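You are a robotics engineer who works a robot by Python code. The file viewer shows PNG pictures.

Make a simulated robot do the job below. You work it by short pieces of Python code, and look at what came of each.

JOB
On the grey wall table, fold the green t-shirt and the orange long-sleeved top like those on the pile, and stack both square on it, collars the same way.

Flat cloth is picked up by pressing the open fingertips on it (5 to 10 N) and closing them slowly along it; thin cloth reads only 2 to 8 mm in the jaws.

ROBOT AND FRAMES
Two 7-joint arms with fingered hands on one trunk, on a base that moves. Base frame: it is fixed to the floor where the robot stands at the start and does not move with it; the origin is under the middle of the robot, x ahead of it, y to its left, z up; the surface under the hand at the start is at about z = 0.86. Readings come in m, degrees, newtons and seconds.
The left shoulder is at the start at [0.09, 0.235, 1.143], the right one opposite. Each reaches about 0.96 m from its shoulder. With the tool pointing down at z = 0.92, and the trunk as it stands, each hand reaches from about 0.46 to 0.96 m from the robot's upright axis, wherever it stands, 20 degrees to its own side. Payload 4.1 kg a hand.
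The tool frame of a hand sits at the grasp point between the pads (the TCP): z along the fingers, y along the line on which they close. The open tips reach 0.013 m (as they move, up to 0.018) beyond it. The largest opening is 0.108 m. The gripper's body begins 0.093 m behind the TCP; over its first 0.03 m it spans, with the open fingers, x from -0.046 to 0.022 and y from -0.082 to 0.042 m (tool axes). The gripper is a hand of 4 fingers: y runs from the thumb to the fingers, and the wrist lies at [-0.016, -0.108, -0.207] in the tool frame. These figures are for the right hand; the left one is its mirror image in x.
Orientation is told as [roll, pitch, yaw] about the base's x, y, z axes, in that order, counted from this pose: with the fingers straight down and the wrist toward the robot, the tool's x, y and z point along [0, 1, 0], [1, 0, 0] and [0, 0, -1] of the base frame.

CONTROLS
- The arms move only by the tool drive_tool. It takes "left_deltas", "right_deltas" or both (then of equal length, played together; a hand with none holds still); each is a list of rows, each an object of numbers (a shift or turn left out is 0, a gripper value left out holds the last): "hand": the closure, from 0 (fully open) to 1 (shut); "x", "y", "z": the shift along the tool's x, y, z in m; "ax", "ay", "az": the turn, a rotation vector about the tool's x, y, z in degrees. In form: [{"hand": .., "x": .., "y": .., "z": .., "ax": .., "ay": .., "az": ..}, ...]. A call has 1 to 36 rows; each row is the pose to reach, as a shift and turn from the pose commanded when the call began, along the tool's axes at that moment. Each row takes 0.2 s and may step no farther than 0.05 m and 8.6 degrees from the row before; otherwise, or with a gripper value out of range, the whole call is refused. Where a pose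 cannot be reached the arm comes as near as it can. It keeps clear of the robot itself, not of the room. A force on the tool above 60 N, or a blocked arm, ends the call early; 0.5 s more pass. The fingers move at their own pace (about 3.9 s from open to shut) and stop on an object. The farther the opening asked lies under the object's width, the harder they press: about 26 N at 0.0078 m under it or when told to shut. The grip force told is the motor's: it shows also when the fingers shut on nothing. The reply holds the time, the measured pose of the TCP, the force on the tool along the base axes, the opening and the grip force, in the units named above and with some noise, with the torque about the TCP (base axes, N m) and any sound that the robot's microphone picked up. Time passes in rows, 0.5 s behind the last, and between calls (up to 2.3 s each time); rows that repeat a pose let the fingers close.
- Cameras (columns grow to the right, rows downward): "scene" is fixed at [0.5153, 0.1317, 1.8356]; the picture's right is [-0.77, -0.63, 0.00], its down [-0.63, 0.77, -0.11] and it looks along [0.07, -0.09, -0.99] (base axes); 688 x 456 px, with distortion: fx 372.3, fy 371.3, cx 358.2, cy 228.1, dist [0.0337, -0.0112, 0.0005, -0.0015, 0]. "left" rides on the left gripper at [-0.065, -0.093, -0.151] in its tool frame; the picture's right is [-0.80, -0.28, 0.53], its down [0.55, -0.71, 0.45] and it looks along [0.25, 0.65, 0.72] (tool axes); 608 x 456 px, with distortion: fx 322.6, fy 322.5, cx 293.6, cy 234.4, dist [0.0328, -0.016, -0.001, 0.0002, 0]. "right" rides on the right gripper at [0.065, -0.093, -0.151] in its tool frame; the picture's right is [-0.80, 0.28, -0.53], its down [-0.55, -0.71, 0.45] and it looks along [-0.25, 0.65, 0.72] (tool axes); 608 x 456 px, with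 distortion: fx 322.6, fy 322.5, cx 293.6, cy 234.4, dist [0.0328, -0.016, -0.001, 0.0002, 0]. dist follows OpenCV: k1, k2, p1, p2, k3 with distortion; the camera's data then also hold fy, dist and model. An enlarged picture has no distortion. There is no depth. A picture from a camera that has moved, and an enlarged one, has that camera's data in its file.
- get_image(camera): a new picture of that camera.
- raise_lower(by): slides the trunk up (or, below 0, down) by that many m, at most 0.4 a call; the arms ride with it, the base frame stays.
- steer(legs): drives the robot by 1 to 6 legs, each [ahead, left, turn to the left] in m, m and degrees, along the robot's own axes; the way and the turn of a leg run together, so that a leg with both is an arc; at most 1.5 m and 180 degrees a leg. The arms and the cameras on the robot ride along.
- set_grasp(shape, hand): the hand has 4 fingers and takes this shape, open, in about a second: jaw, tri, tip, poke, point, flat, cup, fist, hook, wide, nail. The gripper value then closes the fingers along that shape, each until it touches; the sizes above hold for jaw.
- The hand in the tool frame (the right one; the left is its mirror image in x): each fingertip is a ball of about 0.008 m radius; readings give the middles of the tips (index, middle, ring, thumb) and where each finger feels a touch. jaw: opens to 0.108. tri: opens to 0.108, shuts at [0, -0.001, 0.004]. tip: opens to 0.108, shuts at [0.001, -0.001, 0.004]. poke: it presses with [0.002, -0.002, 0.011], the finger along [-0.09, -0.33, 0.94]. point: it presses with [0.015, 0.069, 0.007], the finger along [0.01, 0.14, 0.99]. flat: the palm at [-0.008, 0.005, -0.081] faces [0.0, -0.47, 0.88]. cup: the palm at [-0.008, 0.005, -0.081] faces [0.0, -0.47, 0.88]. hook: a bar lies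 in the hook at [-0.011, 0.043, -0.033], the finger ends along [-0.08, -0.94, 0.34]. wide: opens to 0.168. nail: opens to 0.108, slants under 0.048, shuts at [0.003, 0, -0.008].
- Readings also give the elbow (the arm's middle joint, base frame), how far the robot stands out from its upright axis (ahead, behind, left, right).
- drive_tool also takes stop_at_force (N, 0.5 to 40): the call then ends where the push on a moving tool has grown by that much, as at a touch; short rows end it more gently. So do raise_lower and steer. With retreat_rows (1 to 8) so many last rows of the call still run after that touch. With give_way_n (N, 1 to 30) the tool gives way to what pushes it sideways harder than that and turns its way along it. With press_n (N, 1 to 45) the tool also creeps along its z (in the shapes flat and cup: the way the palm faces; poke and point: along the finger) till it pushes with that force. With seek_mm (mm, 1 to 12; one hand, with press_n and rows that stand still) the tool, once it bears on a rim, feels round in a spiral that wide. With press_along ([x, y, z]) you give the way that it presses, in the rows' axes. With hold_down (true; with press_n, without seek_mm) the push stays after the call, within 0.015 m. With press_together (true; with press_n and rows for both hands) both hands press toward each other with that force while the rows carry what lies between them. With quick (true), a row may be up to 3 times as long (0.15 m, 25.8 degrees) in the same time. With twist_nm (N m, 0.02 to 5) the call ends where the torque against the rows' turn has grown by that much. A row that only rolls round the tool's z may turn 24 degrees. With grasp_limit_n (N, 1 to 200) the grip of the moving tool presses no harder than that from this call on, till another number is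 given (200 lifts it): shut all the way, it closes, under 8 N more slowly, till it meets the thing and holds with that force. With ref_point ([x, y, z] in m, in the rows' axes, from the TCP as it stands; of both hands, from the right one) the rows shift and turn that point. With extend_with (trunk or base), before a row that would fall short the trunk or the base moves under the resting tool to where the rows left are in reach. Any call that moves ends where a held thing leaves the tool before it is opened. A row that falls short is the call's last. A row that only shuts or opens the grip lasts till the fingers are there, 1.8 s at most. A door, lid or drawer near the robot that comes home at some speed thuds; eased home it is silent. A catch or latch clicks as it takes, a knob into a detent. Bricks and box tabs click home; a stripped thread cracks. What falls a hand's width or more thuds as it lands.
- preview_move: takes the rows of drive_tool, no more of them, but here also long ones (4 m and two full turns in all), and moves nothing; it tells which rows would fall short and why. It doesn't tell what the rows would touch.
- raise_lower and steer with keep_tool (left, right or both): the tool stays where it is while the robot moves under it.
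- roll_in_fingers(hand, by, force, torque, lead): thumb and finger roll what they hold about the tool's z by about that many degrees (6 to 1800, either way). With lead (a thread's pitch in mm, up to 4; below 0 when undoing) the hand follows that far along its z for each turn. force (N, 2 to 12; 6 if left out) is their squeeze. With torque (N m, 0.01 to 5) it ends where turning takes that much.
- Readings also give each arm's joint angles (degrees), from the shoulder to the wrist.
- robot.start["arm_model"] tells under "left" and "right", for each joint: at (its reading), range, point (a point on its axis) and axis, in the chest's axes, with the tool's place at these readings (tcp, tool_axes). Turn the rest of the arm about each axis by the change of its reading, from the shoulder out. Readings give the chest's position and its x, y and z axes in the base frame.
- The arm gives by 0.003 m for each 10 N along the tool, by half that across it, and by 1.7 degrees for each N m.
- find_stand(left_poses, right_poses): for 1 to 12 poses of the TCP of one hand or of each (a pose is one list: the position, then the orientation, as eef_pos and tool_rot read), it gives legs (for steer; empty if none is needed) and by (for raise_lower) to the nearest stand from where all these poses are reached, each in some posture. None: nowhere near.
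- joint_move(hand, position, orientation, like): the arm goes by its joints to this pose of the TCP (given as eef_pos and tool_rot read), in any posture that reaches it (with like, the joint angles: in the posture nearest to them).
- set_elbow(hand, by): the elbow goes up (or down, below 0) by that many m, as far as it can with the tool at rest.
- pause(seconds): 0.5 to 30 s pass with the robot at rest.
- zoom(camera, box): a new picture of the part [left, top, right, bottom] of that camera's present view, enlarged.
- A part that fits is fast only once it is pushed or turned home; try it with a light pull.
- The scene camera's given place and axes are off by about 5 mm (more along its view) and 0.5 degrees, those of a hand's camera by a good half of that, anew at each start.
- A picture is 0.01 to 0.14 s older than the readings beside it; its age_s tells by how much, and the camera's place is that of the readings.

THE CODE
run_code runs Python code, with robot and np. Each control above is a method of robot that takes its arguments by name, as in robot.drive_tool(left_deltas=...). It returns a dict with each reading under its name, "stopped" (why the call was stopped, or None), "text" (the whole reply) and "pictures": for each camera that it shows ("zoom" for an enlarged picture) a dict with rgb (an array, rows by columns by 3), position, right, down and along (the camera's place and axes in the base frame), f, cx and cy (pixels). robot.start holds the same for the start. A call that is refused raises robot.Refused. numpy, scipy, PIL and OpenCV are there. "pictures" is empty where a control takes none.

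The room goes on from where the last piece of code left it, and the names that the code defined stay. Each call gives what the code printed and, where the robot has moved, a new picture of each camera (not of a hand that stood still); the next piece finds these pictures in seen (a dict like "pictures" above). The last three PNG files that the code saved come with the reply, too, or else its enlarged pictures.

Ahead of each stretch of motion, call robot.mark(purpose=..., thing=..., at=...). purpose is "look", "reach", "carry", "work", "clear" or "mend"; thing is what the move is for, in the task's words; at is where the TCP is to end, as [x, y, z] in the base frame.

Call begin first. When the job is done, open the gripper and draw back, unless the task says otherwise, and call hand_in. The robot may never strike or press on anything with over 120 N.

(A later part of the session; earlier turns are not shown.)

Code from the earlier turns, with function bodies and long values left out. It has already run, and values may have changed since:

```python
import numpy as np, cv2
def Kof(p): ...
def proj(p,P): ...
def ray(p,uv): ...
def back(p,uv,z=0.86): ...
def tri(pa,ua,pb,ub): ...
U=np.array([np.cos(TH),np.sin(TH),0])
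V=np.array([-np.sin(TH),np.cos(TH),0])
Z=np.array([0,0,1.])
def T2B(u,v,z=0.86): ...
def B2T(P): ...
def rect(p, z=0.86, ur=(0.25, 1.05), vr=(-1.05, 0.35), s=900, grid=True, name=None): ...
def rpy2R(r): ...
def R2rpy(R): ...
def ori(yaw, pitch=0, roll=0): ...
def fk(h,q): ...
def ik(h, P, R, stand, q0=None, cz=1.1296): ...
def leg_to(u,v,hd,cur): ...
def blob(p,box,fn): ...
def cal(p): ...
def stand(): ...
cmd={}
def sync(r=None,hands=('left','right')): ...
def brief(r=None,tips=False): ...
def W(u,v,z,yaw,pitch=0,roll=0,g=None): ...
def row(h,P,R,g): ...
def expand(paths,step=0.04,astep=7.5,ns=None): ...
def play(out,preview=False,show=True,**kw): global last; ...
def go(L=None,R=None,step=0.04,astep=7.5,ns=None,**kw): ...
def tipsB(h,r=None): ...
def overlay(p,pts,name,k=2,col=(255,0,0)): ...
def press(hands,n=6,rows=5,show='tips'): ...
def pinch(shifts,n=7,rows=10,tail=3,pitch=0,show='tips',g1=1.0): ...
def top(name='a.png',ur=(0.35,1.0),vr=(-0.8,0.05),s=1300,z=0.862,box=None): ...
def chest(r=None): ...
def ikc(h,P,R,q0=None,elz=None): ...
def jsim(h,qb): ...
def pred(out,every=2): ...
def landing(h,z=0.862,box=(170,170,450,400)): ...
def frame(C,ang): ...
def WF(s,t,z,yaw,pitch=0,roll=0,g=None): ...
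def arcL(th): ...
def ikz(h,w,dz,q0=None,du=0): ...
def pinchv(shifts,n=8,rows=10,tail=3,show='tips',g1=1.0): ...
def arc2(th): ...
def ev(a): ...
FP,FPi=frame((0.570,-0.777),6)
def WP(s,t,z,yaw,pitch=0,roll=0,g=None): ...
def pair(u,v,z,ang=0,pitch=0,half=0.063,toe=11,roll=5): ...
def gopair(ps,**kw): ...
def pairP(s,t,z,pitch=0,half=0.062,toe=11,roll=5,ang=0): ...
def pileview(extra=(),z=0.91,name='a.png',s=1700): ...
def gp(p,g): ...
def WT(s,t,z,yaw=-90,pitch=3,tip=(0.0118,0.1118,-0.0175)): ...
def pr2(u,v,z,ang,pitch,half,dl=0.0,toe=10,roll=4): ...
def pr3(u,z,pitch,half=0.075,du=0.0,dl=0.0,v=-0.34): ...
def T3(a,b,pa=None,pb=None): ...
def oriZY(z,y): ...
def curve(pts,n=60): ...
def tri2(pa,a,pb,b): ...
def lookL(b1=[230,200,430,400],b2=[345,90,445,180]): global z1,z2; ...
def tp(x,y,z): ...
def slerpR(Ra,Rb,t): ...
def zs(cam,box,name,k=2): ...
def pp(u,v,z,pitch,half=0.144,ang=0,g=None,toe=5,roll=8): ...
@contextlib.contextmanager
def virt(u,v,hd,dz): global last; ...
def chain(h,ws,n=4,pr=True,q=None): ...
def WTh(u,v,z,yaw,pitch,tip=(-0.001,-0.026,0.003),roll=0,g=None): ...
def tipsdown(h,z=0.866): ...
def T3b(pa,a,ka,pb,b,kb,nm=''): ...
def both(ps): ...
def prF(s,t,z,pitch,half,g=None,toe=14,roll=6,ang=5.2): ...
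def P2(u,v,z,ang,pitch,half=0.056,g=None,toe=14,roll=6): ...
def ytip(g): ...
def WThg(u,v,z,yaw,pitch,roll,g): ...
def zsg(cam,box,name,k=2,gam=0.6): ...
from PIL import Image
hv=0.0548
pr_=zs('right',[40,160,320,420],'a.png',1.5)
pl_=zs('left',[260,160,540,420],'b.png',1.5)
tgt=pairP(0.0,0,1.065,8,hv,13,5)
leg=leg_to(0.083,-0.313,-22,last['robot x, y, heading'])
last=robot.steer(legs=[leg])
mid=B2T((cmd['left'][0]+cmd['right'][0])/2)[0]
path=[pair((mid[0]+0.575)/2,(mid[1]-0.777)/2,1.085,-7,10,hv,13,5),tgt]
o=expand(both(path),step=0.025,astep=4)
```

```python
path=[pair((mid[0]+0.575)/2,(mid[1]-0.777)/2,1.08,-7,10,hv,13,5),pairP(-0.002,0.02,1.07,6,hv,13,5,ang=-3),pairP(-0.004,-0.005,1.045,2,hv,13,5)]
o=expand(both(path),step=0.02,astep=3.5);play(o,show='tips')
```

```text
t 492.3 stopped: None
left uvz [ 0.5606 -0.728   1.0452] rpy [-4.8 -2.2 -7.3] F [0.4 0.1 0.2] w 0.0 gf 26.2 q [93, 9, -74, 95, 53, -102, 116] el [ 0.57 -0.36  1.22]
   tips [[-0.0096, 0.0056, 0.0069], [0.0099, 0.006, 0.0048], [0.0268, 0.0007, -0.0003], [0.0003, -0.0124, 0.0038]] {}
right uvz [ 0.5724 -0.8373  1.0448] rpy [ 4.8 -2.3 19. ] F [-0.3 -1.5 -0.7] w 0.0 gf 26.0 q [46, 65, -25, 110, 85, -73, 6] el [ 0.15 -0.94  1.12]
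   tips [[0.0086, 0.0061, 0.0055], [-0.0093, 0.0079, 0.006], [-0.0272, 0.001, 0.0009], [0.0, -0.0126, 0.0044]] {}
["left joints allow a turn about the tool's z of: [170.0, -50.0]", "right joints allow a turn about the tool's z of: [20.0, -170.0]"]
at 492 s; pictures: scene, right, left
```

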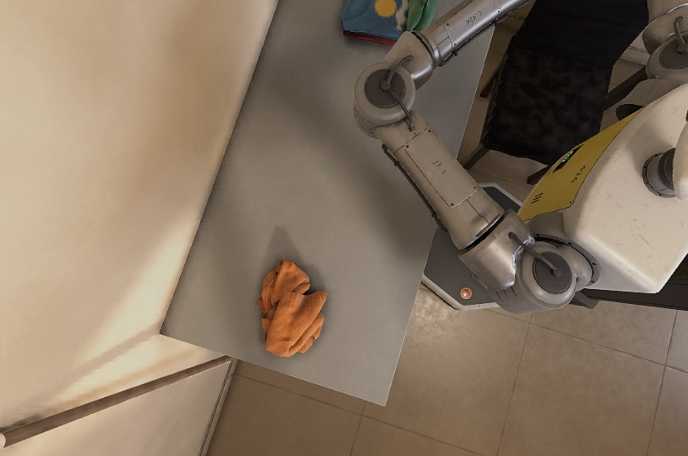

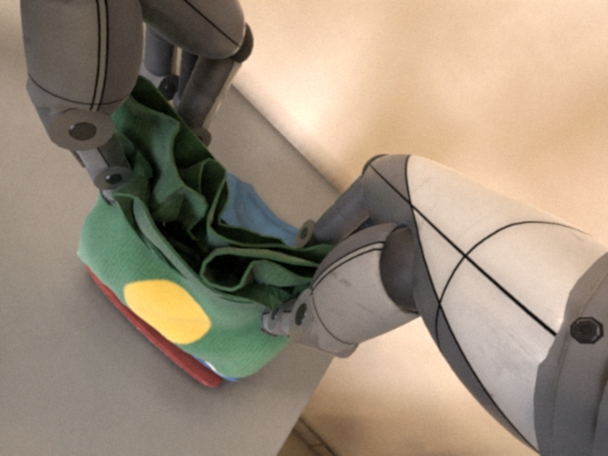

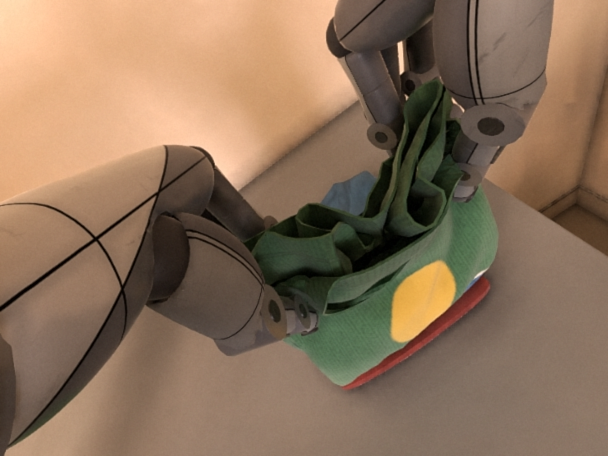

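```python
for nm,a,b in (('gL',(79,258),(338,385)),('gR',(235,380),(496,262)),('redL',(89,271),(346,387)),('redR',(214,386),(488,283)),('sun',(168,311),(423,302))):
    P,e=tri(seen['right'],a,seen['left'],b);t=B2T(P)[0];print(nm,np.round(FPi(t),3),t[2].round(3),round(e,4))
pr_=zs('right',[40,160,320,420],'a.png',1.5);pl_=zs('left',[260,160,540,420],'b.png',1.5)
```

```text
gL [-0.003  0.089] 0.896 0.0093
gR [-0.009 -0.084] 0.91 0.0009
redL [0.017 0.098] 0.826 0.0079
redR [-0.008 -0.078] 0.87 0.0049
sun [-0.024 -0.009] 0.975 0.003
at 495 s; pictures: a.png, b.png
```

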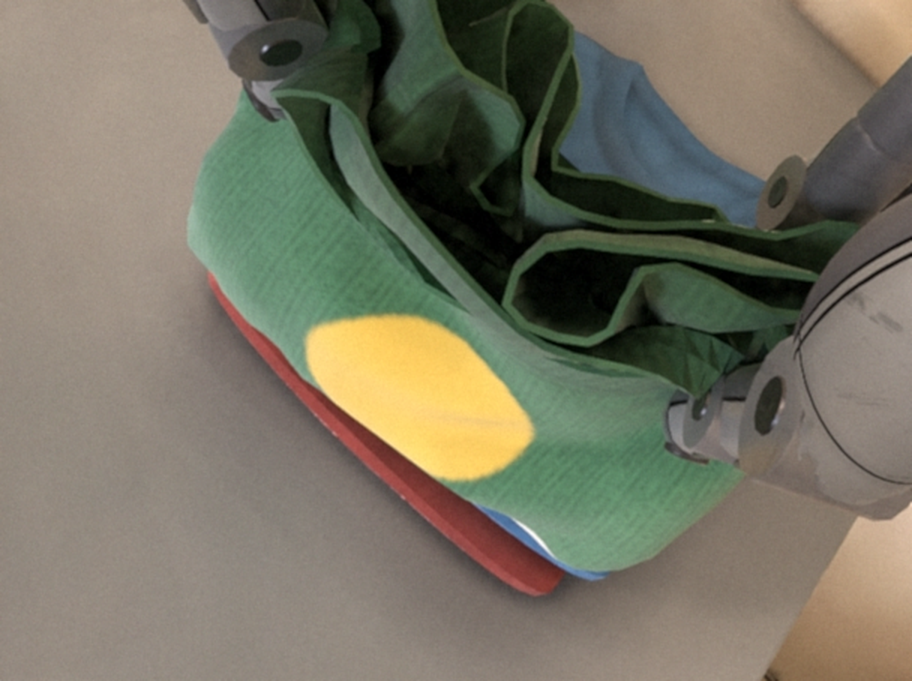

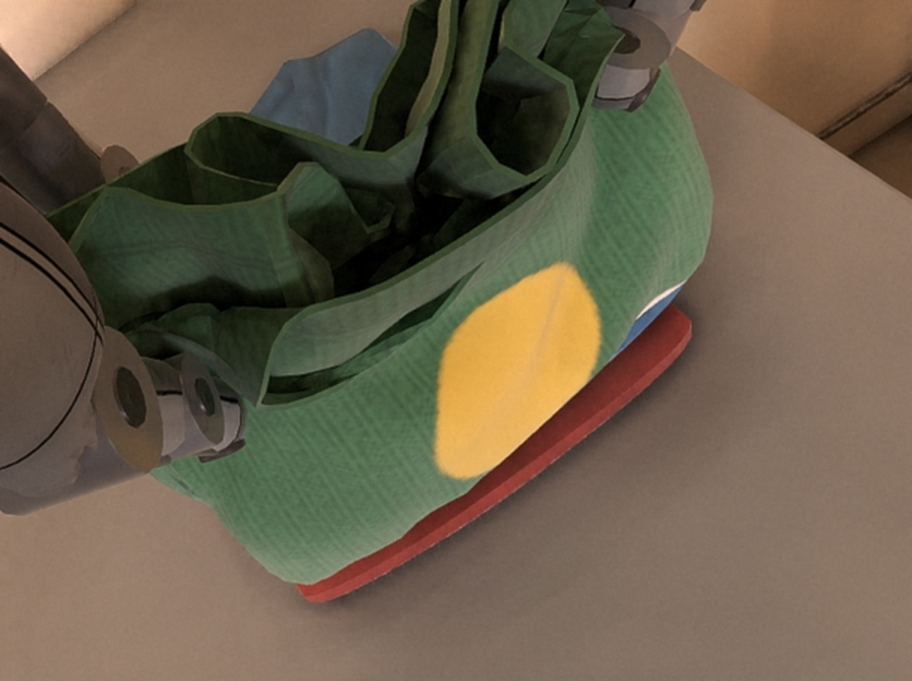

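```python
path=[pairP(0.008,-0.005,1.025,-3,hv,13,5),pairP(0.04,-0.005,1.01,-10,hv,13,5),pairP(0.08,-0.005,0.988,-19,hv,13,5),pairP(0.115,-0.005,0.958,-27,hv,13,5),pairP(0.14,-0.005,0.93,-31,hv,13,5)]
o=expand(both(path),step=0.015,astep=4);pred(o,3)
play(o,preview=True)
```

```text
left 0 [ 0.567 -0.727  1.035] [  92.   10.  -74.   93.   54. -100.  114.] 0.0 [ 0.57 -0.36  1.21]
left 3 [ 0.594 -0.724  1.015] [ 89.  11. -72.  87.  58. -95. 108.] 0.0 [ 0.58 -0.34  1.2 ]
left 6 [ 0.624 -0.721  0.999] [ 88.  11. -70.  80.  62. -92. 101.] 0.0 [ 0.58 -0.34  1.19]
left 9 [ 0.653 -0.718  0.98 ] [ 86.  10. -68.  70.  67. -89.  93.] 0.0 [ 0.58 -0.34  1.18]
left 12 [ 0.679 -0.715  0.958] [ 86.   7. -67.  57.  72. -86.  83.] 0.0 [ 0.57 -0.36  1.17]
left 15 [ 0.704 -0.713  0.93 ] [ 87.   2. -67.  40.  75. -83.  72.] 0.0 [ 0.55 -0.38  1.17]
right 0 [ 0.578 -0.836  1.035] [ 48.  63. -28. 107.  84. -75.   6.] 0.0 [ 0.17 -0.93  1.12]
right 3 [ 0.605 -0.833  1.015] [ 55.  58. -34.  99.  82. -81.   5.] 0.0 [ 0.22 -0.92  1.13]
right 6 [ 0.636 -0.83   0.999] [ 61.  51. -40.  88.  80. -86.   3.] 0.0 [ 0.27 -0.9   1.13]
right 9 [ 0.665 -0.827  0.98 ] [ 67.  44. -45.  76.  78. -89.  -0.] 0.0 [ 0.31 -0.86  1.14]
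right 12 [ 0.691 -0.824  0.958] [ 72.  37. -49.  60.  77. -91.  -5.] 0.0 [ 0.36 -0.82  1.15]
right 15 [ 0.715 -0.822  0.93 ] [ 77.  27. -54.  38.  77. -89. -15.] 0.0 [ 0.41 -0.76  1.16]
16 rows; every row is in reach
left fingertips at the last pose, as now bent (base frame): [[0.928, -0.4, 0.923], [0.923, -0.381, 0.922], [0.915, -0.365, 0.928], [0.911, -0.395, 0.933]]
right fingertips at the last pose, as now bent (base frame): [[0.97, -0.478, 0.923], [0.983, -0.491, 0.92], [0.992, -0.508, 0.927], [0.965, -0.495, 0.933]]
at 498 s; pictures: scene
```

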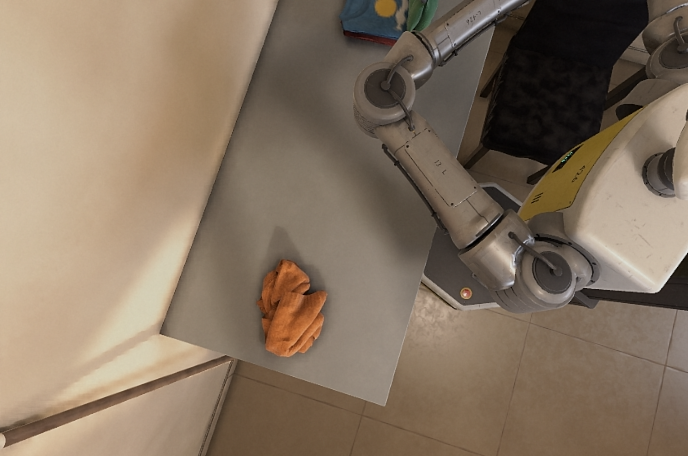

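```python
robot.mark(purpose='carry',thing='green t-shirt',at=path[-1][0][0].tolist())
play(o,show='tips')
pl=robot.get_image(camera='left')['pictures']['left'];prr=robot.get_image(camera='right')['pictures']['right']
pileview([pl,prr],z=0.912,s=1300)
```

```text
t 505.1 stopped: None
left uvz [ 0.708  -0.7168  0.9293] rpy [-8.2 30.2 -8.7] F [-3.5  8.7  0.9] w 0.0 gf 26.3 q [106, 4, -114, 44, 128, -60, 69] el [ 0.53 -0.4   1.26]
   tips [[-0.01, 0.0063, 0.0048], [0.0099, 0.006, 0.0048], [0.0268, 0.0007, -0.0003], [0.0003, -0.0124, 0.0038]] {}
right uvz [ 0.7131 -0.8232  0.9322] rpy [ 7.8 30.3 20.4] F [-0.5 -7.6 -0.3] w 0.0 gf 25.8 q [96, 28, -115, 36, 138, -72, -23] el [ 0.42 -0.74  1.24]
   tips [[0.0091, 0.0058, 0.0057], [-0.0087, 0.008, 0.0066], [-0.0272, 0.001, 0.0009], [0.0, -0.0126, 0.0044]] {}
["left joints allow a turn about the tool's z of: [70.0, 0.0]", "right joints allow a turn about the tool's z of: [0.0, 0.0]"]
at 505 s; pictures: scene, right, left, a.png
```

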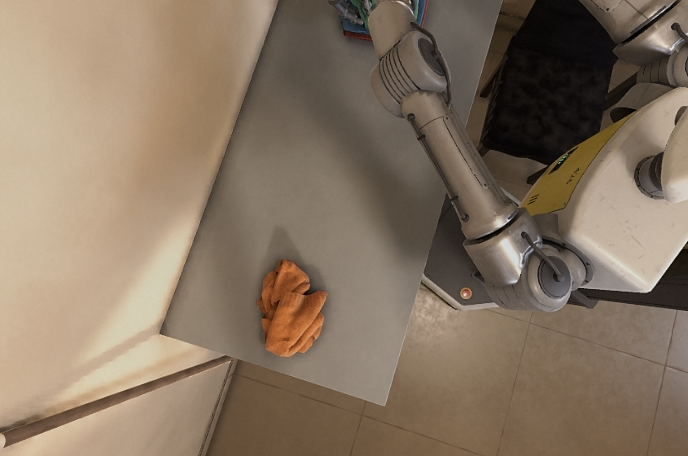

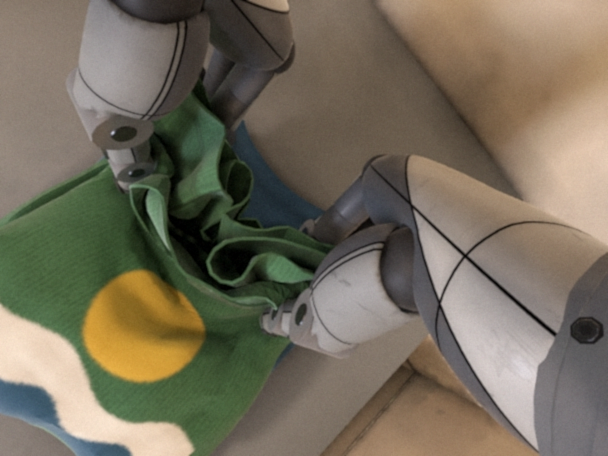

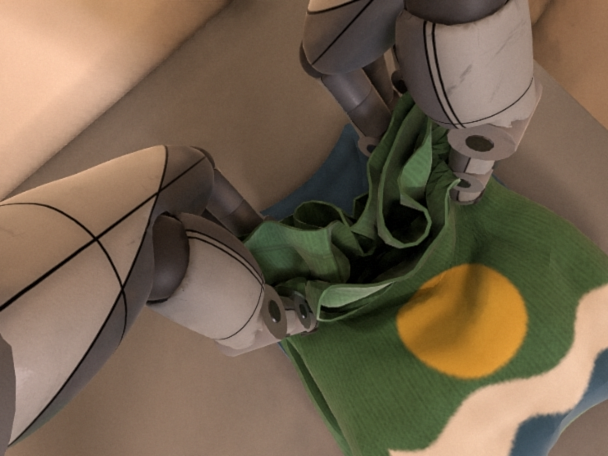

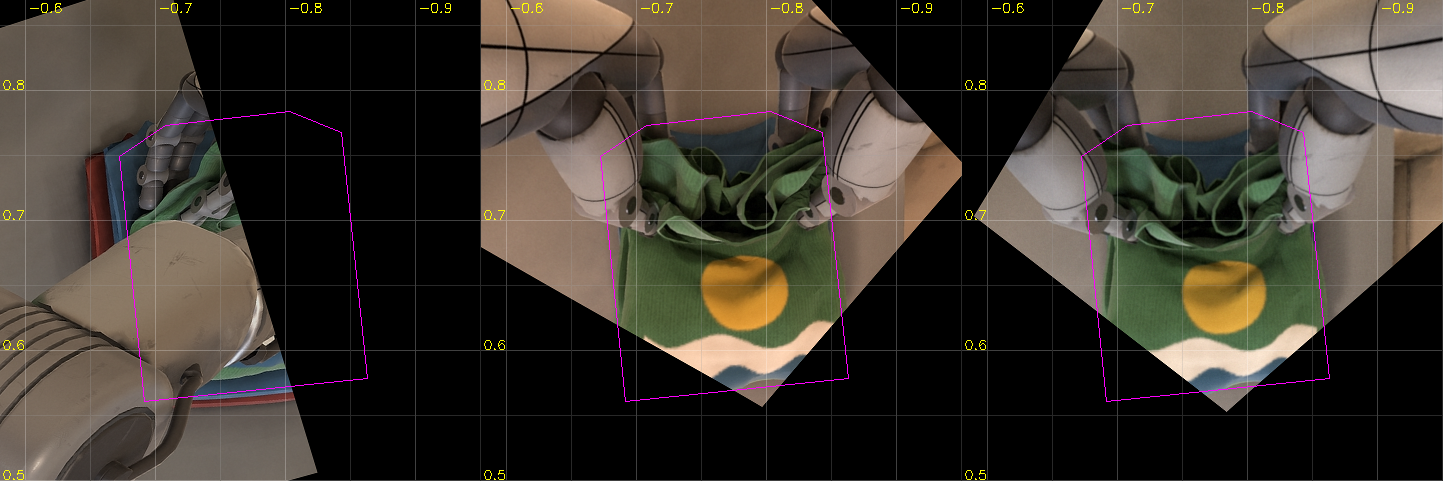

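```python
def camd(L,R): return np.linalg.norm((L[0]+L[1]@np.array([-0.065,-0.093,-0.151]))-(R[0]+R[1]@np.array([0.065,-0.093,-0.151])))
print('now',camd(cmd['left'],cmd['right']), 'before',camd(*pairP(0,0,1.04,2,hv,13,5)))
for h in ('left','right'):
    print(h,[ (np.round(FPi(B2T(t)[0]),3),round(t[2],3)) for t in [cmd[h][0]+cmd[h][1]@np.array(x) for x in last[h+'_fingertips']]])
def thP(s,tL,tR,z,pitch,roll,g,toe=10):
    a=FP(s,tL);b=FP(s,tR)
    return WThg(a[0],a[1],z,6-toe,pitch,-roll,g),WThg(b[0],b[1],z,6+toe,pitch,roll,g)
a0=pairP(0.142,-0.005,0.928,-28,hv+0.001,11,13)
path=[gp(a0,1.0),thP(0.135,0.052,-0.062,0.931,-22,14,0.8),thP(0.142,0.053,-0.063,0.929,-12,13,0.55),thP(0.162,0.054,-0.064,0.926,-2,11,0.4),thP(0.185,0.055,-0.065,0.924,8,9,0.3),thP(0.20,0.058,-0.068,0.96,14,8,0.25)]
for p in path: print(round(camd(*p),3),[round((p[i][0]+p[i][1]@np.array([0,ytip(p[i][2]),0.004]))[2],3) for i in (0,1)])
o=expand(both(path),step=0.012,astep=4,ns=[3,4,5,4,4,3]);pred(o,4)
```

```text
now 0.008756194544311325 before 0.05332657068864802
left [(array([0.141, 0.039]), np.float64(0.923)), (array([0.144, 0.058]), np.float64(0.922)), (array([0.146, 0.076]), np.float64(0.928)), (array([0.128, 0.053]), np.float64(0.933))]
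right [(array([ 0.14, -0.05]), np.float64(0.923)), (array([ 0.145, -0.067]), np.float64(0.92)), (array([ 0.145, -0.086]), np.float64(0.927)), (array([ 0.127, -0.062]), np.float64(0.933))]
0.056 [np.float64(0.92), np.float64(0.92)]
0.065 [np.float64(0.916), np.float64(0.916)]
0.068 [np.float64(0.915), np.float64(0.915)]
0.067 [np.float64(0.922), np.float64(0.922)]
0.065 [np.float64(0.936), np.float64(0.936)]
0.07 [np.float64(0.982), np.float64(0.982)]
left 0 [ 0.705 -0.712  0.929] [ 106.    4. -115.   46.  128.  -59.   72.] 0.0 [ 0.54 -0.4   1.26]
left 4 [ 0.712 -0.712  0.927] [ 111.    8. -123.   60.  127.  -44.   85.] 0.0 [ 0.54 -0.38  1.3 ]
left 8 [ 0.726 -0.711  0.926] [ 114.    7. -130.   65.  123.  -36.   92.] 0.0 [ 0.53 -0.39  1.31]
left 12 [ 0.745 -0.71   0.926] [ 118.    2. -140.   68.  118.  -28.  102.] 0.0 [ 0.5  -0.41  1.32]
left 16 [ 0.772 -0.708  0.929] [ 119.    1. -146.   71.   99.  -26.  120.] 0.0 [ 0.5  -0.42  1.32]
left 20 [ 0.797 -0.705  0.944] [ 118.    2. -146.   72.   82.  -32.  132.] 0.0 [ 0.5  -0.41  1.32]
left 23 [ 0.809 -0.701  0.974] [ 120.    3. -146.   74.   77.  -34.  134.] 0.0 [ 0.5  -0.4   1.33]
right 0 [ 0.716 -0.822  0.929] [  94.   26. -113.   30.  138.  -73.  -23.] 0.0 [ 0.43 -0.74  1.22]
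right 4 [ 0.723 -0.821  0.927] [  91.   26. -108.   24.  140.  -74.  -24.] 0.0 [ 0.42 -0.74  1.21]
right 8 [ 0.737 -0.819  0.926] [  93.   32. -109.   36.  143.  -63.  -23.] 0.0 [ 0.41 -0.77  1.23]
right 12 [ 0.756 -0.816  0.926] [  93.   36. -108.   43.  145.  -53.  -25.] 0.0 [ 0.39 -0.79  1.24]
right 16 [ 0.783 -0.812  0.929] [  92.   38. -106.   47.  146.  -42.  -29.] 0.0 [ 0.38 -0.8   1.24]
right 20 [ 0.808 -0.811  0.944] [  91.   40. -102.   50.  147.  -35.  -34.] 0.0 [ 0.37 -0.81  1.24]
right 23 [ 0.82  -0.811  0.974] [ 92.  42. -99.  51. 147. -33. -36.] 0.0 [ 0.37 -0.82  1.25]
at 505 s; pictures: none, as the robot has not moved
```

```python
o=expand(both(path[:4]),step=0.012,astep=4,ns=[3,4,5,4])
r=play(o,preview=True)
if 'every row is in reach' in r['text']:
    robot.mark(purpose='clear',thing='green t-shirt',at=path[3][0][0].tolist())
    play(o,show='tips')
```

```text
16 rows; every row is in reach
left fingertips at the last pose, as now bent (base frame): [[0.988, -0.372, 0.924], [0.981, -0.353, 0.921], [0.97, -0.338, 0.923], [0.966, -0.368, 0.924]]
right fingertips at the last pose, as now bent (base frame): [[1.025, -0.445, 0.927], [1.036, -0.458, 0.922], [1.043, -0.476, 0.924], [1.016, -0.463, 0.926]]
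t 512.3 stopped: None
left uvz [ 0.766  -0.7088  0.9282] rpy [-10.8   2.2  -3.8] F [-1.2 -0.7 -1.4] w 0.0643 gf 0.0 q [108, 13, -121, 72, 79, -46, 117] el [ 0.56 -0.35  1.29]
   tips [[-0.0093, 0.0401, 0.0049], [0.0098, 0.04, 0.0041], [0.026, 0.0397, 0.0005], [0.0048, -0.0406, 0.0031]] {}
right uvz [ 0.774  -0.8132  0.9302] rpy [11.1  1.8 16.1] F [-0.1 -0.9 -0.6] w 0.0645 gf 0.1 q [91, 41, -102, 52, 138, -44, -23] el [ 0.37 -0.81  1.24]
   tips [[0.0091, 0.039, 0.0053], [-0.0101, 0.0401, 0.0037], [-0.0277, 0.0402, -0.0007], [-0.0043, -0.0408, 0.0027]] {}
["left joints allow a turn about the tool's z of: [100.0, -40.0]", "right joints allow a turn about the tool's z of: [30.0, -10.0]"]
at 512 s; pictures: scene, right, left
```

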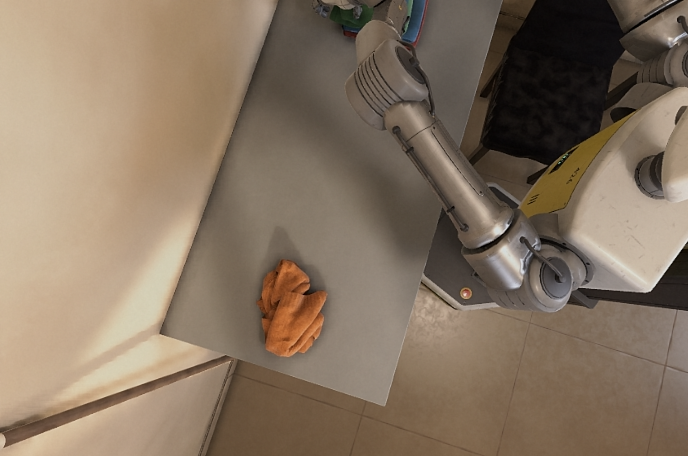

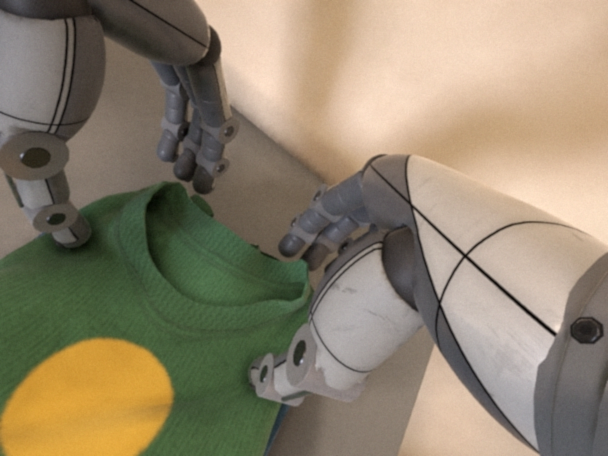

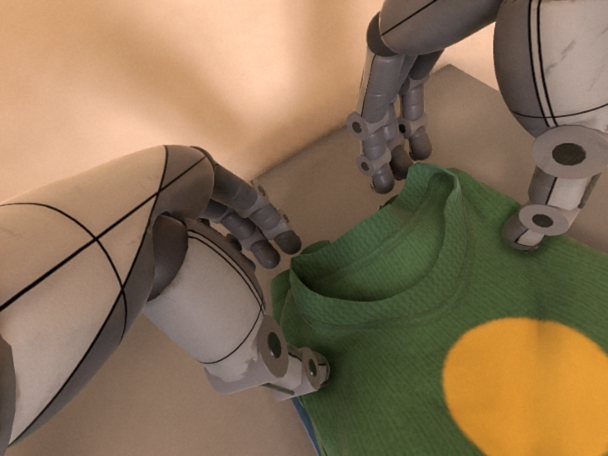

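```python
path=[thP(0.165,0.056,-0.066,0.955,2,11,0.4),(WP(0.17,0.085,1.02,-14,-2,-8,0.4),WP(0.17,-0.085,1.02,0,-2,8,0.4)),(WP(0.10,0.13,1.08,-20,-10,-5,0.4),WP(0.10,-0.08,1.08,-15,-10,5,0.4))]
for p in path: print(round(camd(*p),3))
o=expand(both(path),step=0.025,astep=5);pred(o,4)
robot.mark(purpose='clear',thing='green t-shirt',at=path[-1][0][0].tolist())
play(o)
pl=robot.get_image(camera='left')['pictures']['left'];prr=robot.get_image(camera='right')['pictures']['right']
pileview([pl,prr],z=0.912,s=1300)
```

```text
0.075
0.106
0.121
left 0 [ 0.767 -0.707  0.943] [ 109.   13. -121.   73.   77.  -46.  118.] 0.0 [ 0.56 -0.35  1.3 ]
left 4 [ 0.74  -0.683  1.005] [ 116.   20. -119.   84.   81.  -48.  115.] 0.0 [ 0.56 -0.32  1.36]
left 8 [ 0.686 -0.652  1.056] [ 122.   26. -114.   94.   90.  -52.  106.] 0.0 [ 0.55 -0.29  1.41]
left 10 [ 0.656 -0.637  1.08 ] [ 125.   29. -111.   98.   95.  -54.  102.] 0.0 [ 0.54 -0.27  1.43]
right 0 [ 0.778 -0.814  0.943] [  91.   41. -100.   51.  139.  -44.  -25.] 0.0 [ 0.37 -0.82  1.24]
right 4 [ 0.756 -0.837  1.005] [ 101.   48. -111.   64.  137.  -38.  -11.] 0.0 [ 0.34 -0.83  1.31]
right 8 [ 0.706 -0.845  1.056] [ 116.   51. -129.   77.  136.  -35.    8.] 0.0 [ 0.31 -0.82  1.39]
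right 10 [ 0.678 -0.846  1.08 ] [ 124.   51. -136.   83.  136.  -35.   16.] 0.0 [ 0.29 -0.8   1.43]
t 515.2 stopped: None
left uvz [ 0.6574 -0.638   1.08  ] rpy [ -5.1  10.  -13.9] F [-0.2 -0.5 -0.1] w 0.0644 gf 0.0 q [125, 29, -111, 98, 96, -54, 102] el [ 0.54 -0.27  1.43]
right uvz [ 0.6754 -0.8462  1.0811] rpy [ 5.2  9.6 -9.1] F [-0.3 -1.4 -0.4] w 0.0645 gf 0.1 q [120, 57, -127, 87, 121, -39, 26] el [ 0.27 -0.83  1.41]
["left joints allow a turn about the tool's z of: [150.0, -70.0]", "right joints allow a turn about the tool's z of: [110.0, -70.0]"]
at 515 s; pictures: scene, right, left, a.png
```

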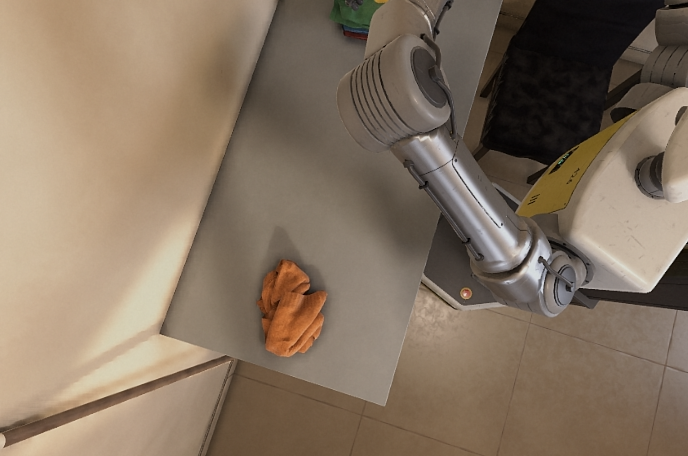

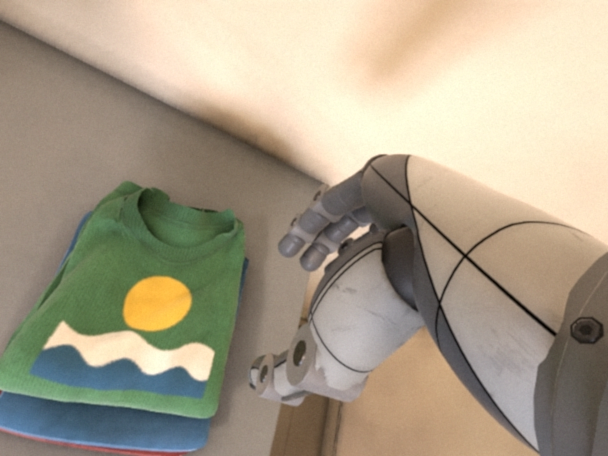

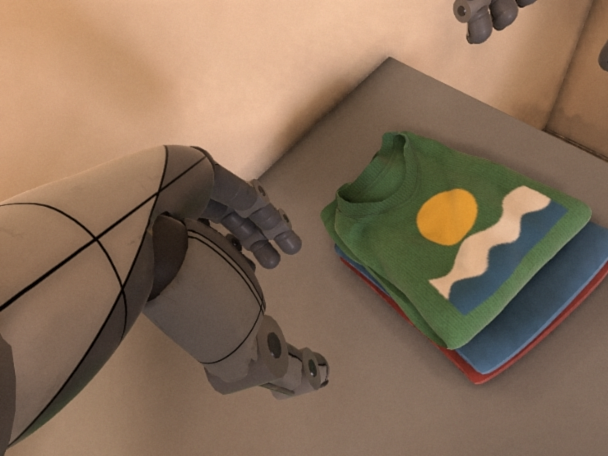

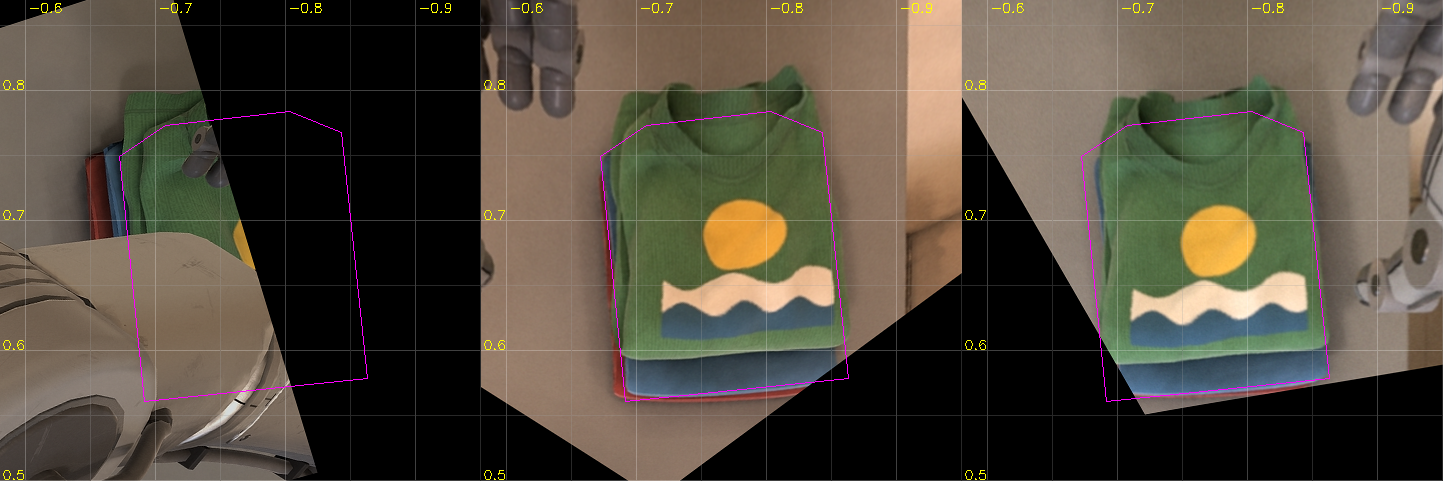

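```python
path=[gp((WP(0.075,0.085,1.0,-16,-2,-6),WP(0.075,-0.07,1.0,5,-2,6)),0.65),gp(pairP(0.058,0.0,0.95,2,0.06,13,5),0.8),gp(pairP(0.058,0.0,0.93,2,0.06,13,5),0.82)]
for p in path: print(round(camd(*p),3))
o=expand(both(path),step=0.022,astep=5);pred(o,4)
robot.mark(purpose='mend',thing='green t-shirt',at=path[-1][0][0].tolist())
play(o,show=False);press(('left','right'),4,5)
pl=robot.get_image(camera='left')['pictures']['left'];prr=robot.get_image(camera='right')['pictures']['right']
pileview([pl,prr],z=0.912,s=1300)
```

```text
0.091
0.064
0.064
left 0 [ 0.652 -0.647  1.064] [ 125.   27. -113.   98.   92.  -53.  107.] 0.0 [ 0.54 -0.28  1.42]
left 4 [ 0.636 -0.685  1.   ] [ 121.   18. -116.   98.   78.  -53.  125.] 0.0 [ 0.54 -0.34  1.38]
left 8 [ 0.621 -0.711  0.93 ] [ 117.    8. -119.   92.   72.  -57.  135.] 0.0 [ 0.52 -0.39  1.33]
right 0 [ 0.673 -0.845  1.064] [ 117.   58. -125.   87.  121.  -37.   21.] 0.0 [ 0.27 -0.84  1.4 ]
right 4 [ 0.652 -0.839  1.   ] [ 107.   64. -118.   93.  120.  -28.    2.] 0.0 [ 0.25 -0.88  1.35]
right 8 [ 0.634 -0.831  0.93 ] [  98.   66. -114.   97.  119.  -20.   -9.] 0.0 [ 0.24 -0.9   1.31]
t 519.6 stopped: None
left uvz [ 0.6229 -0.7122  0.9268] rpy [-4.9 -1.9 -7. ] F [-0.7 -0.4  2.5] w 0.0044 gf 0.5 q [114, 10, -117, 92, 70, -60, 134] el [ 0.53 -0.38  1.32]
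   tips [[-0.0094, 0.0082, 0.0044], [0.0105, 0.0088, 0.0032], [0.0264, 0.0025, -0.0001], [0.0008, -0.0127, 0.0026]] {}
right uvz [ 0.6324 -0.8301  0.9272] rpy [ 5.  -2.3 19. ] F [ 1.  -0.6  2.4] w 0.015 gf 0.6 q [98, 66, -116, 98, 118, -19, -8] el [ 0.24 -0.9   1.31]
   tips [[0.0088, 0.0119, 0.0036], [-0.0104, 0.0123, 0.004], [-0.0273, 0.0072, 0.0008], [0.0002, -0.0163, 0.0029]] {}
["left joints allow a turn about the tool's z of: [150.0, -40.0]", "right joints allow a turn about the tool's z of: [0.0, -100.0]"]
at 520 s; pictures: scene, right, left, a.png
```

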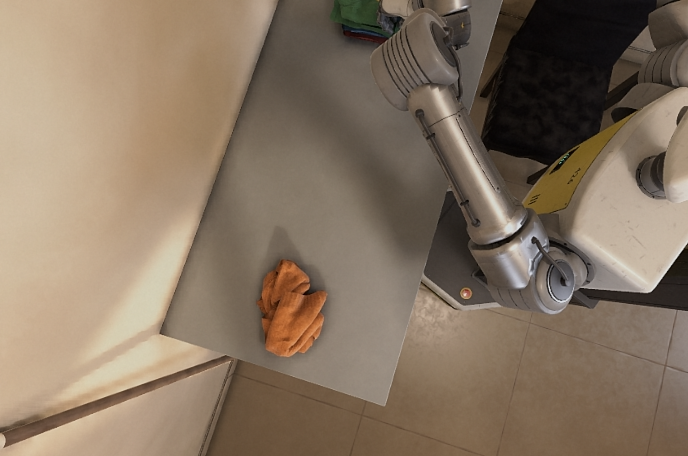

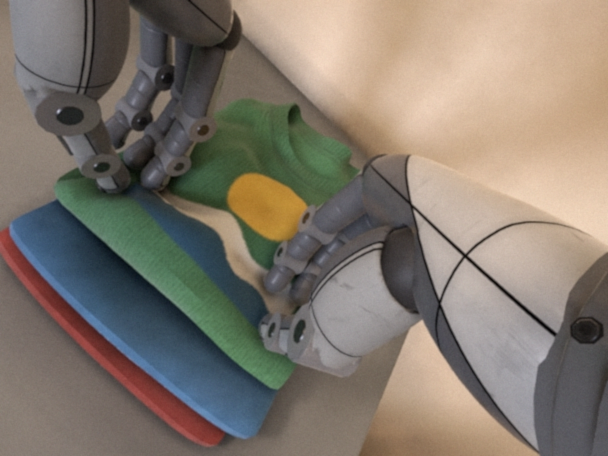

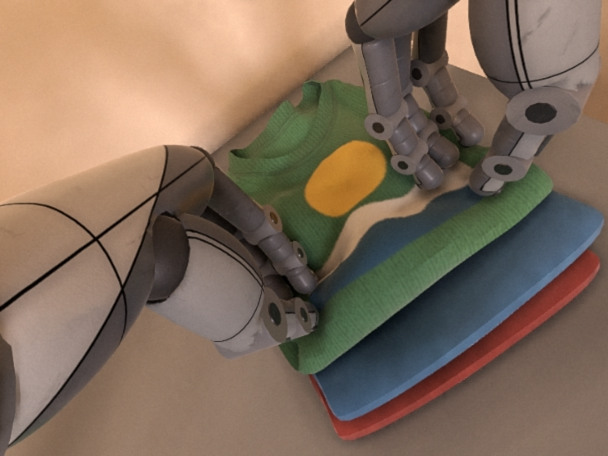

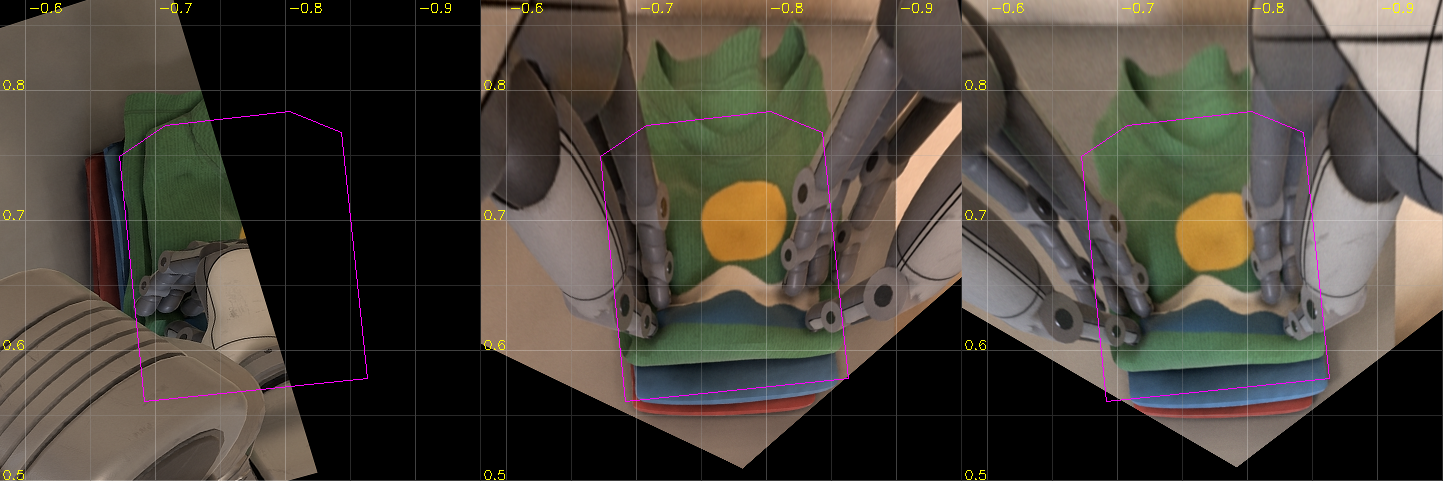

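```python
dS=np.cos(np.radians(6))*U+np.sin(np.radians(6))*V
def drag(ds,n=4,rows=5):
    return play({h:[(cmd[h][0]+d*(i/rows),cmd[h][1],None) for i in range(1,rows+1)] for h,d in ds.items()},press_n=n,show='tips')
pileview(z=0.905,name='b0.png',s=2000)
drag({'left':-0.014*dS,'right':-0.012*dS},4,5)
pileview(z=0.905,name='b1.png',s=2000)
Image.fromarray(np.hstack([np.array(Image.open(n))[:,:420] for n in ('b0.png','b1.png')])).save('a.png')
import os;os.remove('b0.png');os.remove('b1.png')
```

```text
t 521.8 stopped: None
left uvz [ 0.6094 -0.714   0.9237] rpy [-4.9 -2.  -7. ] F [1.4 0.6 3.1] w 0.0042 gf 0.8 q [114, 9, -116, 93, 70, -61, 136] el [ 0.53 -0.38  1.32]
   tips [[-0.0094, 0.0082, 0.0044], [0.0105, 0.0088, 0.0032], [0.0264, 0.0025, -0.0001], [-0.001, -0.0114, 0.0021]] {}
right uvz [ 0.6212 -0.8309  0.925 ] rpy [ 5.  -2.4 19. ] F [ 2.8 -1.3  1.6] w 0.0152 gf 0.6 q [99, 67, -117, 100, 117, -17, -7] el [ 0.23 -0.9   1.31]
   tips [[0.0088, 0.0119, 0.0036], [-0.0096, 0.0131, 0.0039], [-0.0273, 0.0072, 0.0008], [0.0001, -0.0168, 0.0016]] {}
["left joints allow a turn about the tool's z of: [160.0, -30.0]", "right joints allow a turn about the tool's z of: [0.0, -160.0]"]
at 522 s; pictures: scene, right, left, a.png
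```

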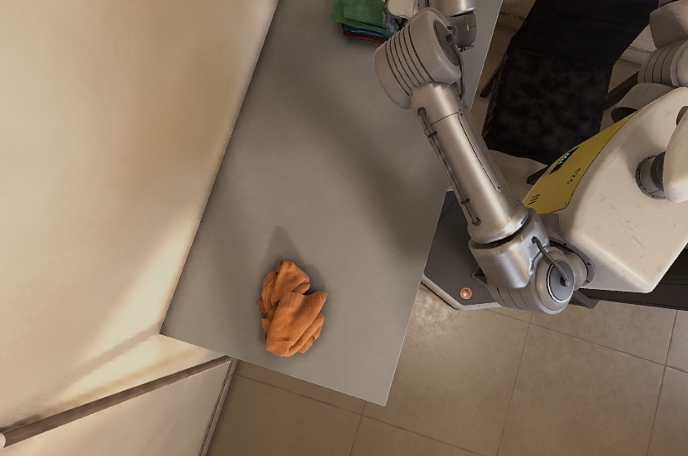

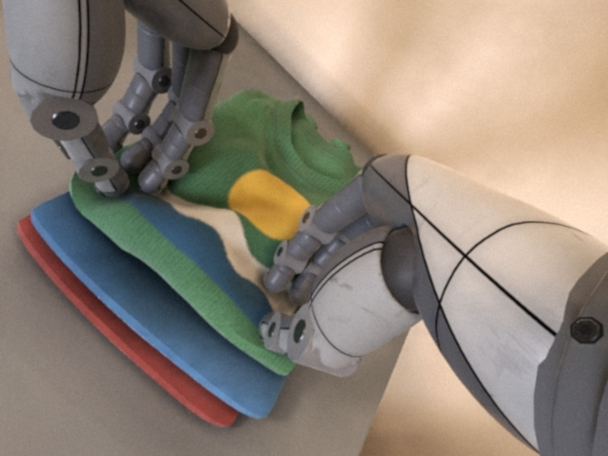

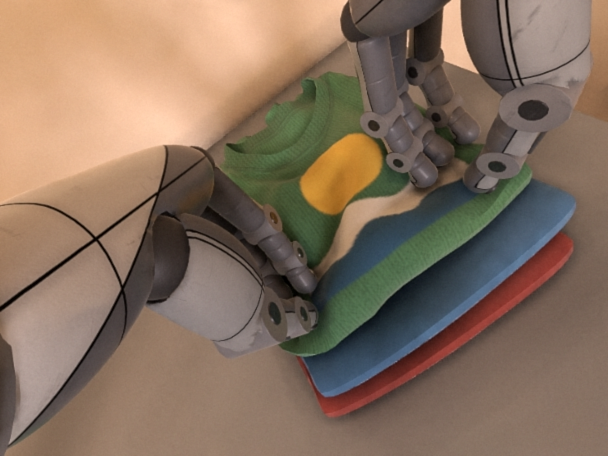

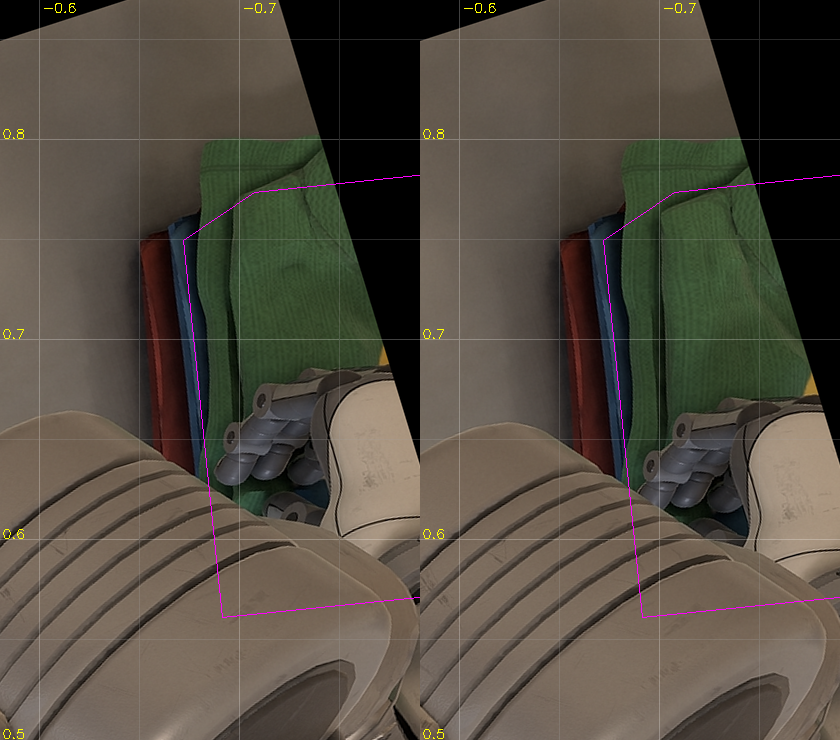

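```python
print([ (j['range']) for j in robot.start['arm_model']['right']['joints']] if 'joints' in robot.start['arm_model']['right'] else robot.start['arm_model']['right'].keys())
for pitch in (30,42):
  for toe in (5,):
    w=thP(0.02,0.052,-0.052,0.906,pitch,2,0.6,toe=toe);print(pitch,camd(*w))
    for i,h in enumerate(('left','right')):
        for elz in (None,1.15,1.05):
            q,e,er,el=ikc(h,w[i][0],w[i][1],None,elz);print(h,elz,q.round(0),round(e,3),round(er,1),el.round(2))
```

```text
dict_keys(['at', 'range', 'point', 'axis', 'slides', 'tcp', 'tool_axes'])
30 0.008433796666703916
left None [ 117.   -8. -125.   87.   66.  -82.  152.] 0.0 0.0 [ 0.45 -0.46  1.29]
left 1.15 [  90.   -1. -100.   83.   34. -106.  131.] 0.0 0.0 [ 0.53 -0.4   1.15]
left 1.05 [  73.   -4.  -84.   77.    9. -111.  112.] 0.0 0.0 [ 0.51 -0.38  1.05]
right None [  97.   71. -125.  112.  134.   24.  -29.] 0.0 0.0 [ 0.2  -0.92  1.3 ]
right 1.15 [ 80.  76. -98. 107. 163.  10. -64.] 0.0 0.0 [ 0.16 -0.94  1.25]
right 1.05 [ 80.  76. -98. 107. 163.  10. -64.] 0.0 0.1 [ 0.16 -0.94  1.25]
42 0.011684333104207596
left None [ 117.  -15. -129.   85.   65.  -90.  156.] 0.0 0.0 [ 0.42 -0.48  1.27]
left 1.15 [  92.   -5. -108.   80.   31. -111.  136.] 0.0 0.0 [ 0.51 -0.42  1.15]
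left 1.05 [  80.   -5.  -98.   77.   14. -114.  123.] 0.0 0.0 [ 0.51 -0.4   1.09]
right None [  83.   76. -113.  114.  121.   33.  -27.] 0.0 0.0 [ 0.17 -0.94  1.25]
right 1.15 [ 50.  77. -65. 111. 147.  11. -63.] 0.0 0.0 [ 0.11 -0.95  1.16]
right 1.05 [ 46.  76. -58. 108. 163.   6. -80.] 0.0 0.0 [ 0.1  -0.95  1.14]
at 522 s; pictures: none, as the robot has not moved
```

```python
robot.mark(purpose='mend',thing='green t-shirt',at=(cmd['left'][0]+0.015*dS).tolist())
drag({'left':0.016*dS,'right':0.013*dS},3,5)
def thS(s,t,z,yaw,pitch,roll,g):
    a=FP(s,t);return WThg(a[0],a[1],z,6+yaw,pitch,roll,g)
L=[(cmd['left'][0]+0.02*Z,cmd['left'][1],0.75),thS(0.02,0.04,0.965,-11,15,-3,0.62),thS(0.008,0.012,0.945,-8,32,0,0.55),thS(0.006,0.003,0.925,-6,38,0,0.55)]
R=[(cmd['right'][0]+0.02*Z,cmd['right'][1],0.8),WP(0.07,-0.10,1.0,2,-4,6,0.7),WP(0.08,-0.13,1.04,-8,-8,6,0.6),WP(0.08,-0.14,1.06,-14,-10,6,0.6)]
print([round(camd(a,b),3) for a,b in zip(L,R)])
o=expand({'left':L,'right':R},step=0.02,astep=5);pred(o,3);play(o,preview=True)
```

```text
t 523.3 stopped: None
left uvz [ 0.6242 -0.7121  0.9235] rpy [-4.9 -1.9 -7.1] F [-5.3 -1.2  4.1] w 0.0033 gf 0.3 q [114, 10, -116, 92, 70, -60, 134] el [ 0.53 -0.38  1.32]
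   tips [[-0.0092, 0.0071, 0.0036], [0.0103, 0.0074, 0.0037], [0.0274, 0.0015, -0.0002], [-0.0003, -0.0121, 0.0029]] {}
right uvz [ 0.6326 -0.83    0.924 ] rpy [ 5.1 -2.3 19. ] F [-3.  -1.9  2.5] w 0.0151 gf 0.8 q [98, 66, -115, 98, 117, -19, -7] el [ 0.24 -0.9   1.31]
   tips [[0.0088, 0.0119, 0.0036], [-0.0102, 0.0128, 0.0039], [-0.0273, 0.0072, 0.0008], [0.0002, -0.0181, 0.0029]] {}
["left joints allow a turn about the tool's z of: [150.0, -40.0]", "right joints allow a turn about the tool's z of: [0.0, -100.0]"]
[np.float64(0.062), np.float64(0.116), np.float64(0.226), np.float64(0.282)]
left 0 [ 0.624 -0.712  0.944] [ 115.   10. -116.   92.   71.  -60.  132.] 0.0 [ 0.53 -0.37  1.33]
left 3 [ 0.616 -0.731  0.967] [ 119.    5. -117.   91.   70.  -67.  137.] 0.0 [ 0.5  -0.4   1.34]
left 6 [ 0.608 -0.751  0.97 ] [ 121.   -4. -120.   85.   69.  -75.  141.] 0.0 [ 0.46 -0.44  1.32]
left 9 [ 0.601 -0.769  0.956] [ 119.  -15. -125.   76.   69.  -84.  144.] 0.0 [ 0.42 -0.48  1.28]
left 10 [ 0.599 -0.773  0.947] [ 117.  -18. -127.   72.   69.  -86.  144.] 0.0 [ 0.41 -0.49  1.26]
right 0 [ 0.633 -0.83   0.944] [  98.   67. -113.   97.  119.  -22.   -8.] 0.0 [ 0.23 -0.9   1.31]
right 3 [ 0.646 -0.859  0.986] [ 103.   65. -115.   91.  120.  -30.   -1.] 0.0 [ 0.24 -0.89  1.33]
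right 6 [ 0.657 -0.884  1.02 ] [ 107.   63. -116.   85.  122.  -36.    5.] 0.0 [ 0.25 -0.88  1.35]
right 9 [ 0.664 -0.903  1.05 ] [ 110.   61. -118.   79.  123.  -42.   11.] 0.0 [ 0.26 -0.87  1.36]
right 10 [ 0.664 -0.908  1.06 ] [ 111.   60. -119.   78.  123.  -44.   14.] 0.0 [ 0.27 -0.86  1.37]
11 rows; every row is in reach
left fingertips at the last pose, as now bent (base frame): [[0.859, -0.492, 0.947], [0.852, -0.474, 0.948], [0.84, -0.461, 0.948], [0.842, -0.489, 0.937]]
right fingertips at the last pose, as now bent (base frame): [[0.968, -0.574, 1.055], [0.973, -0.592, 1.053], [0.973, -0.61, 1.056], [0.943, -0.59, 1.06]]
at 524 s; pictures: scene, right, left
```

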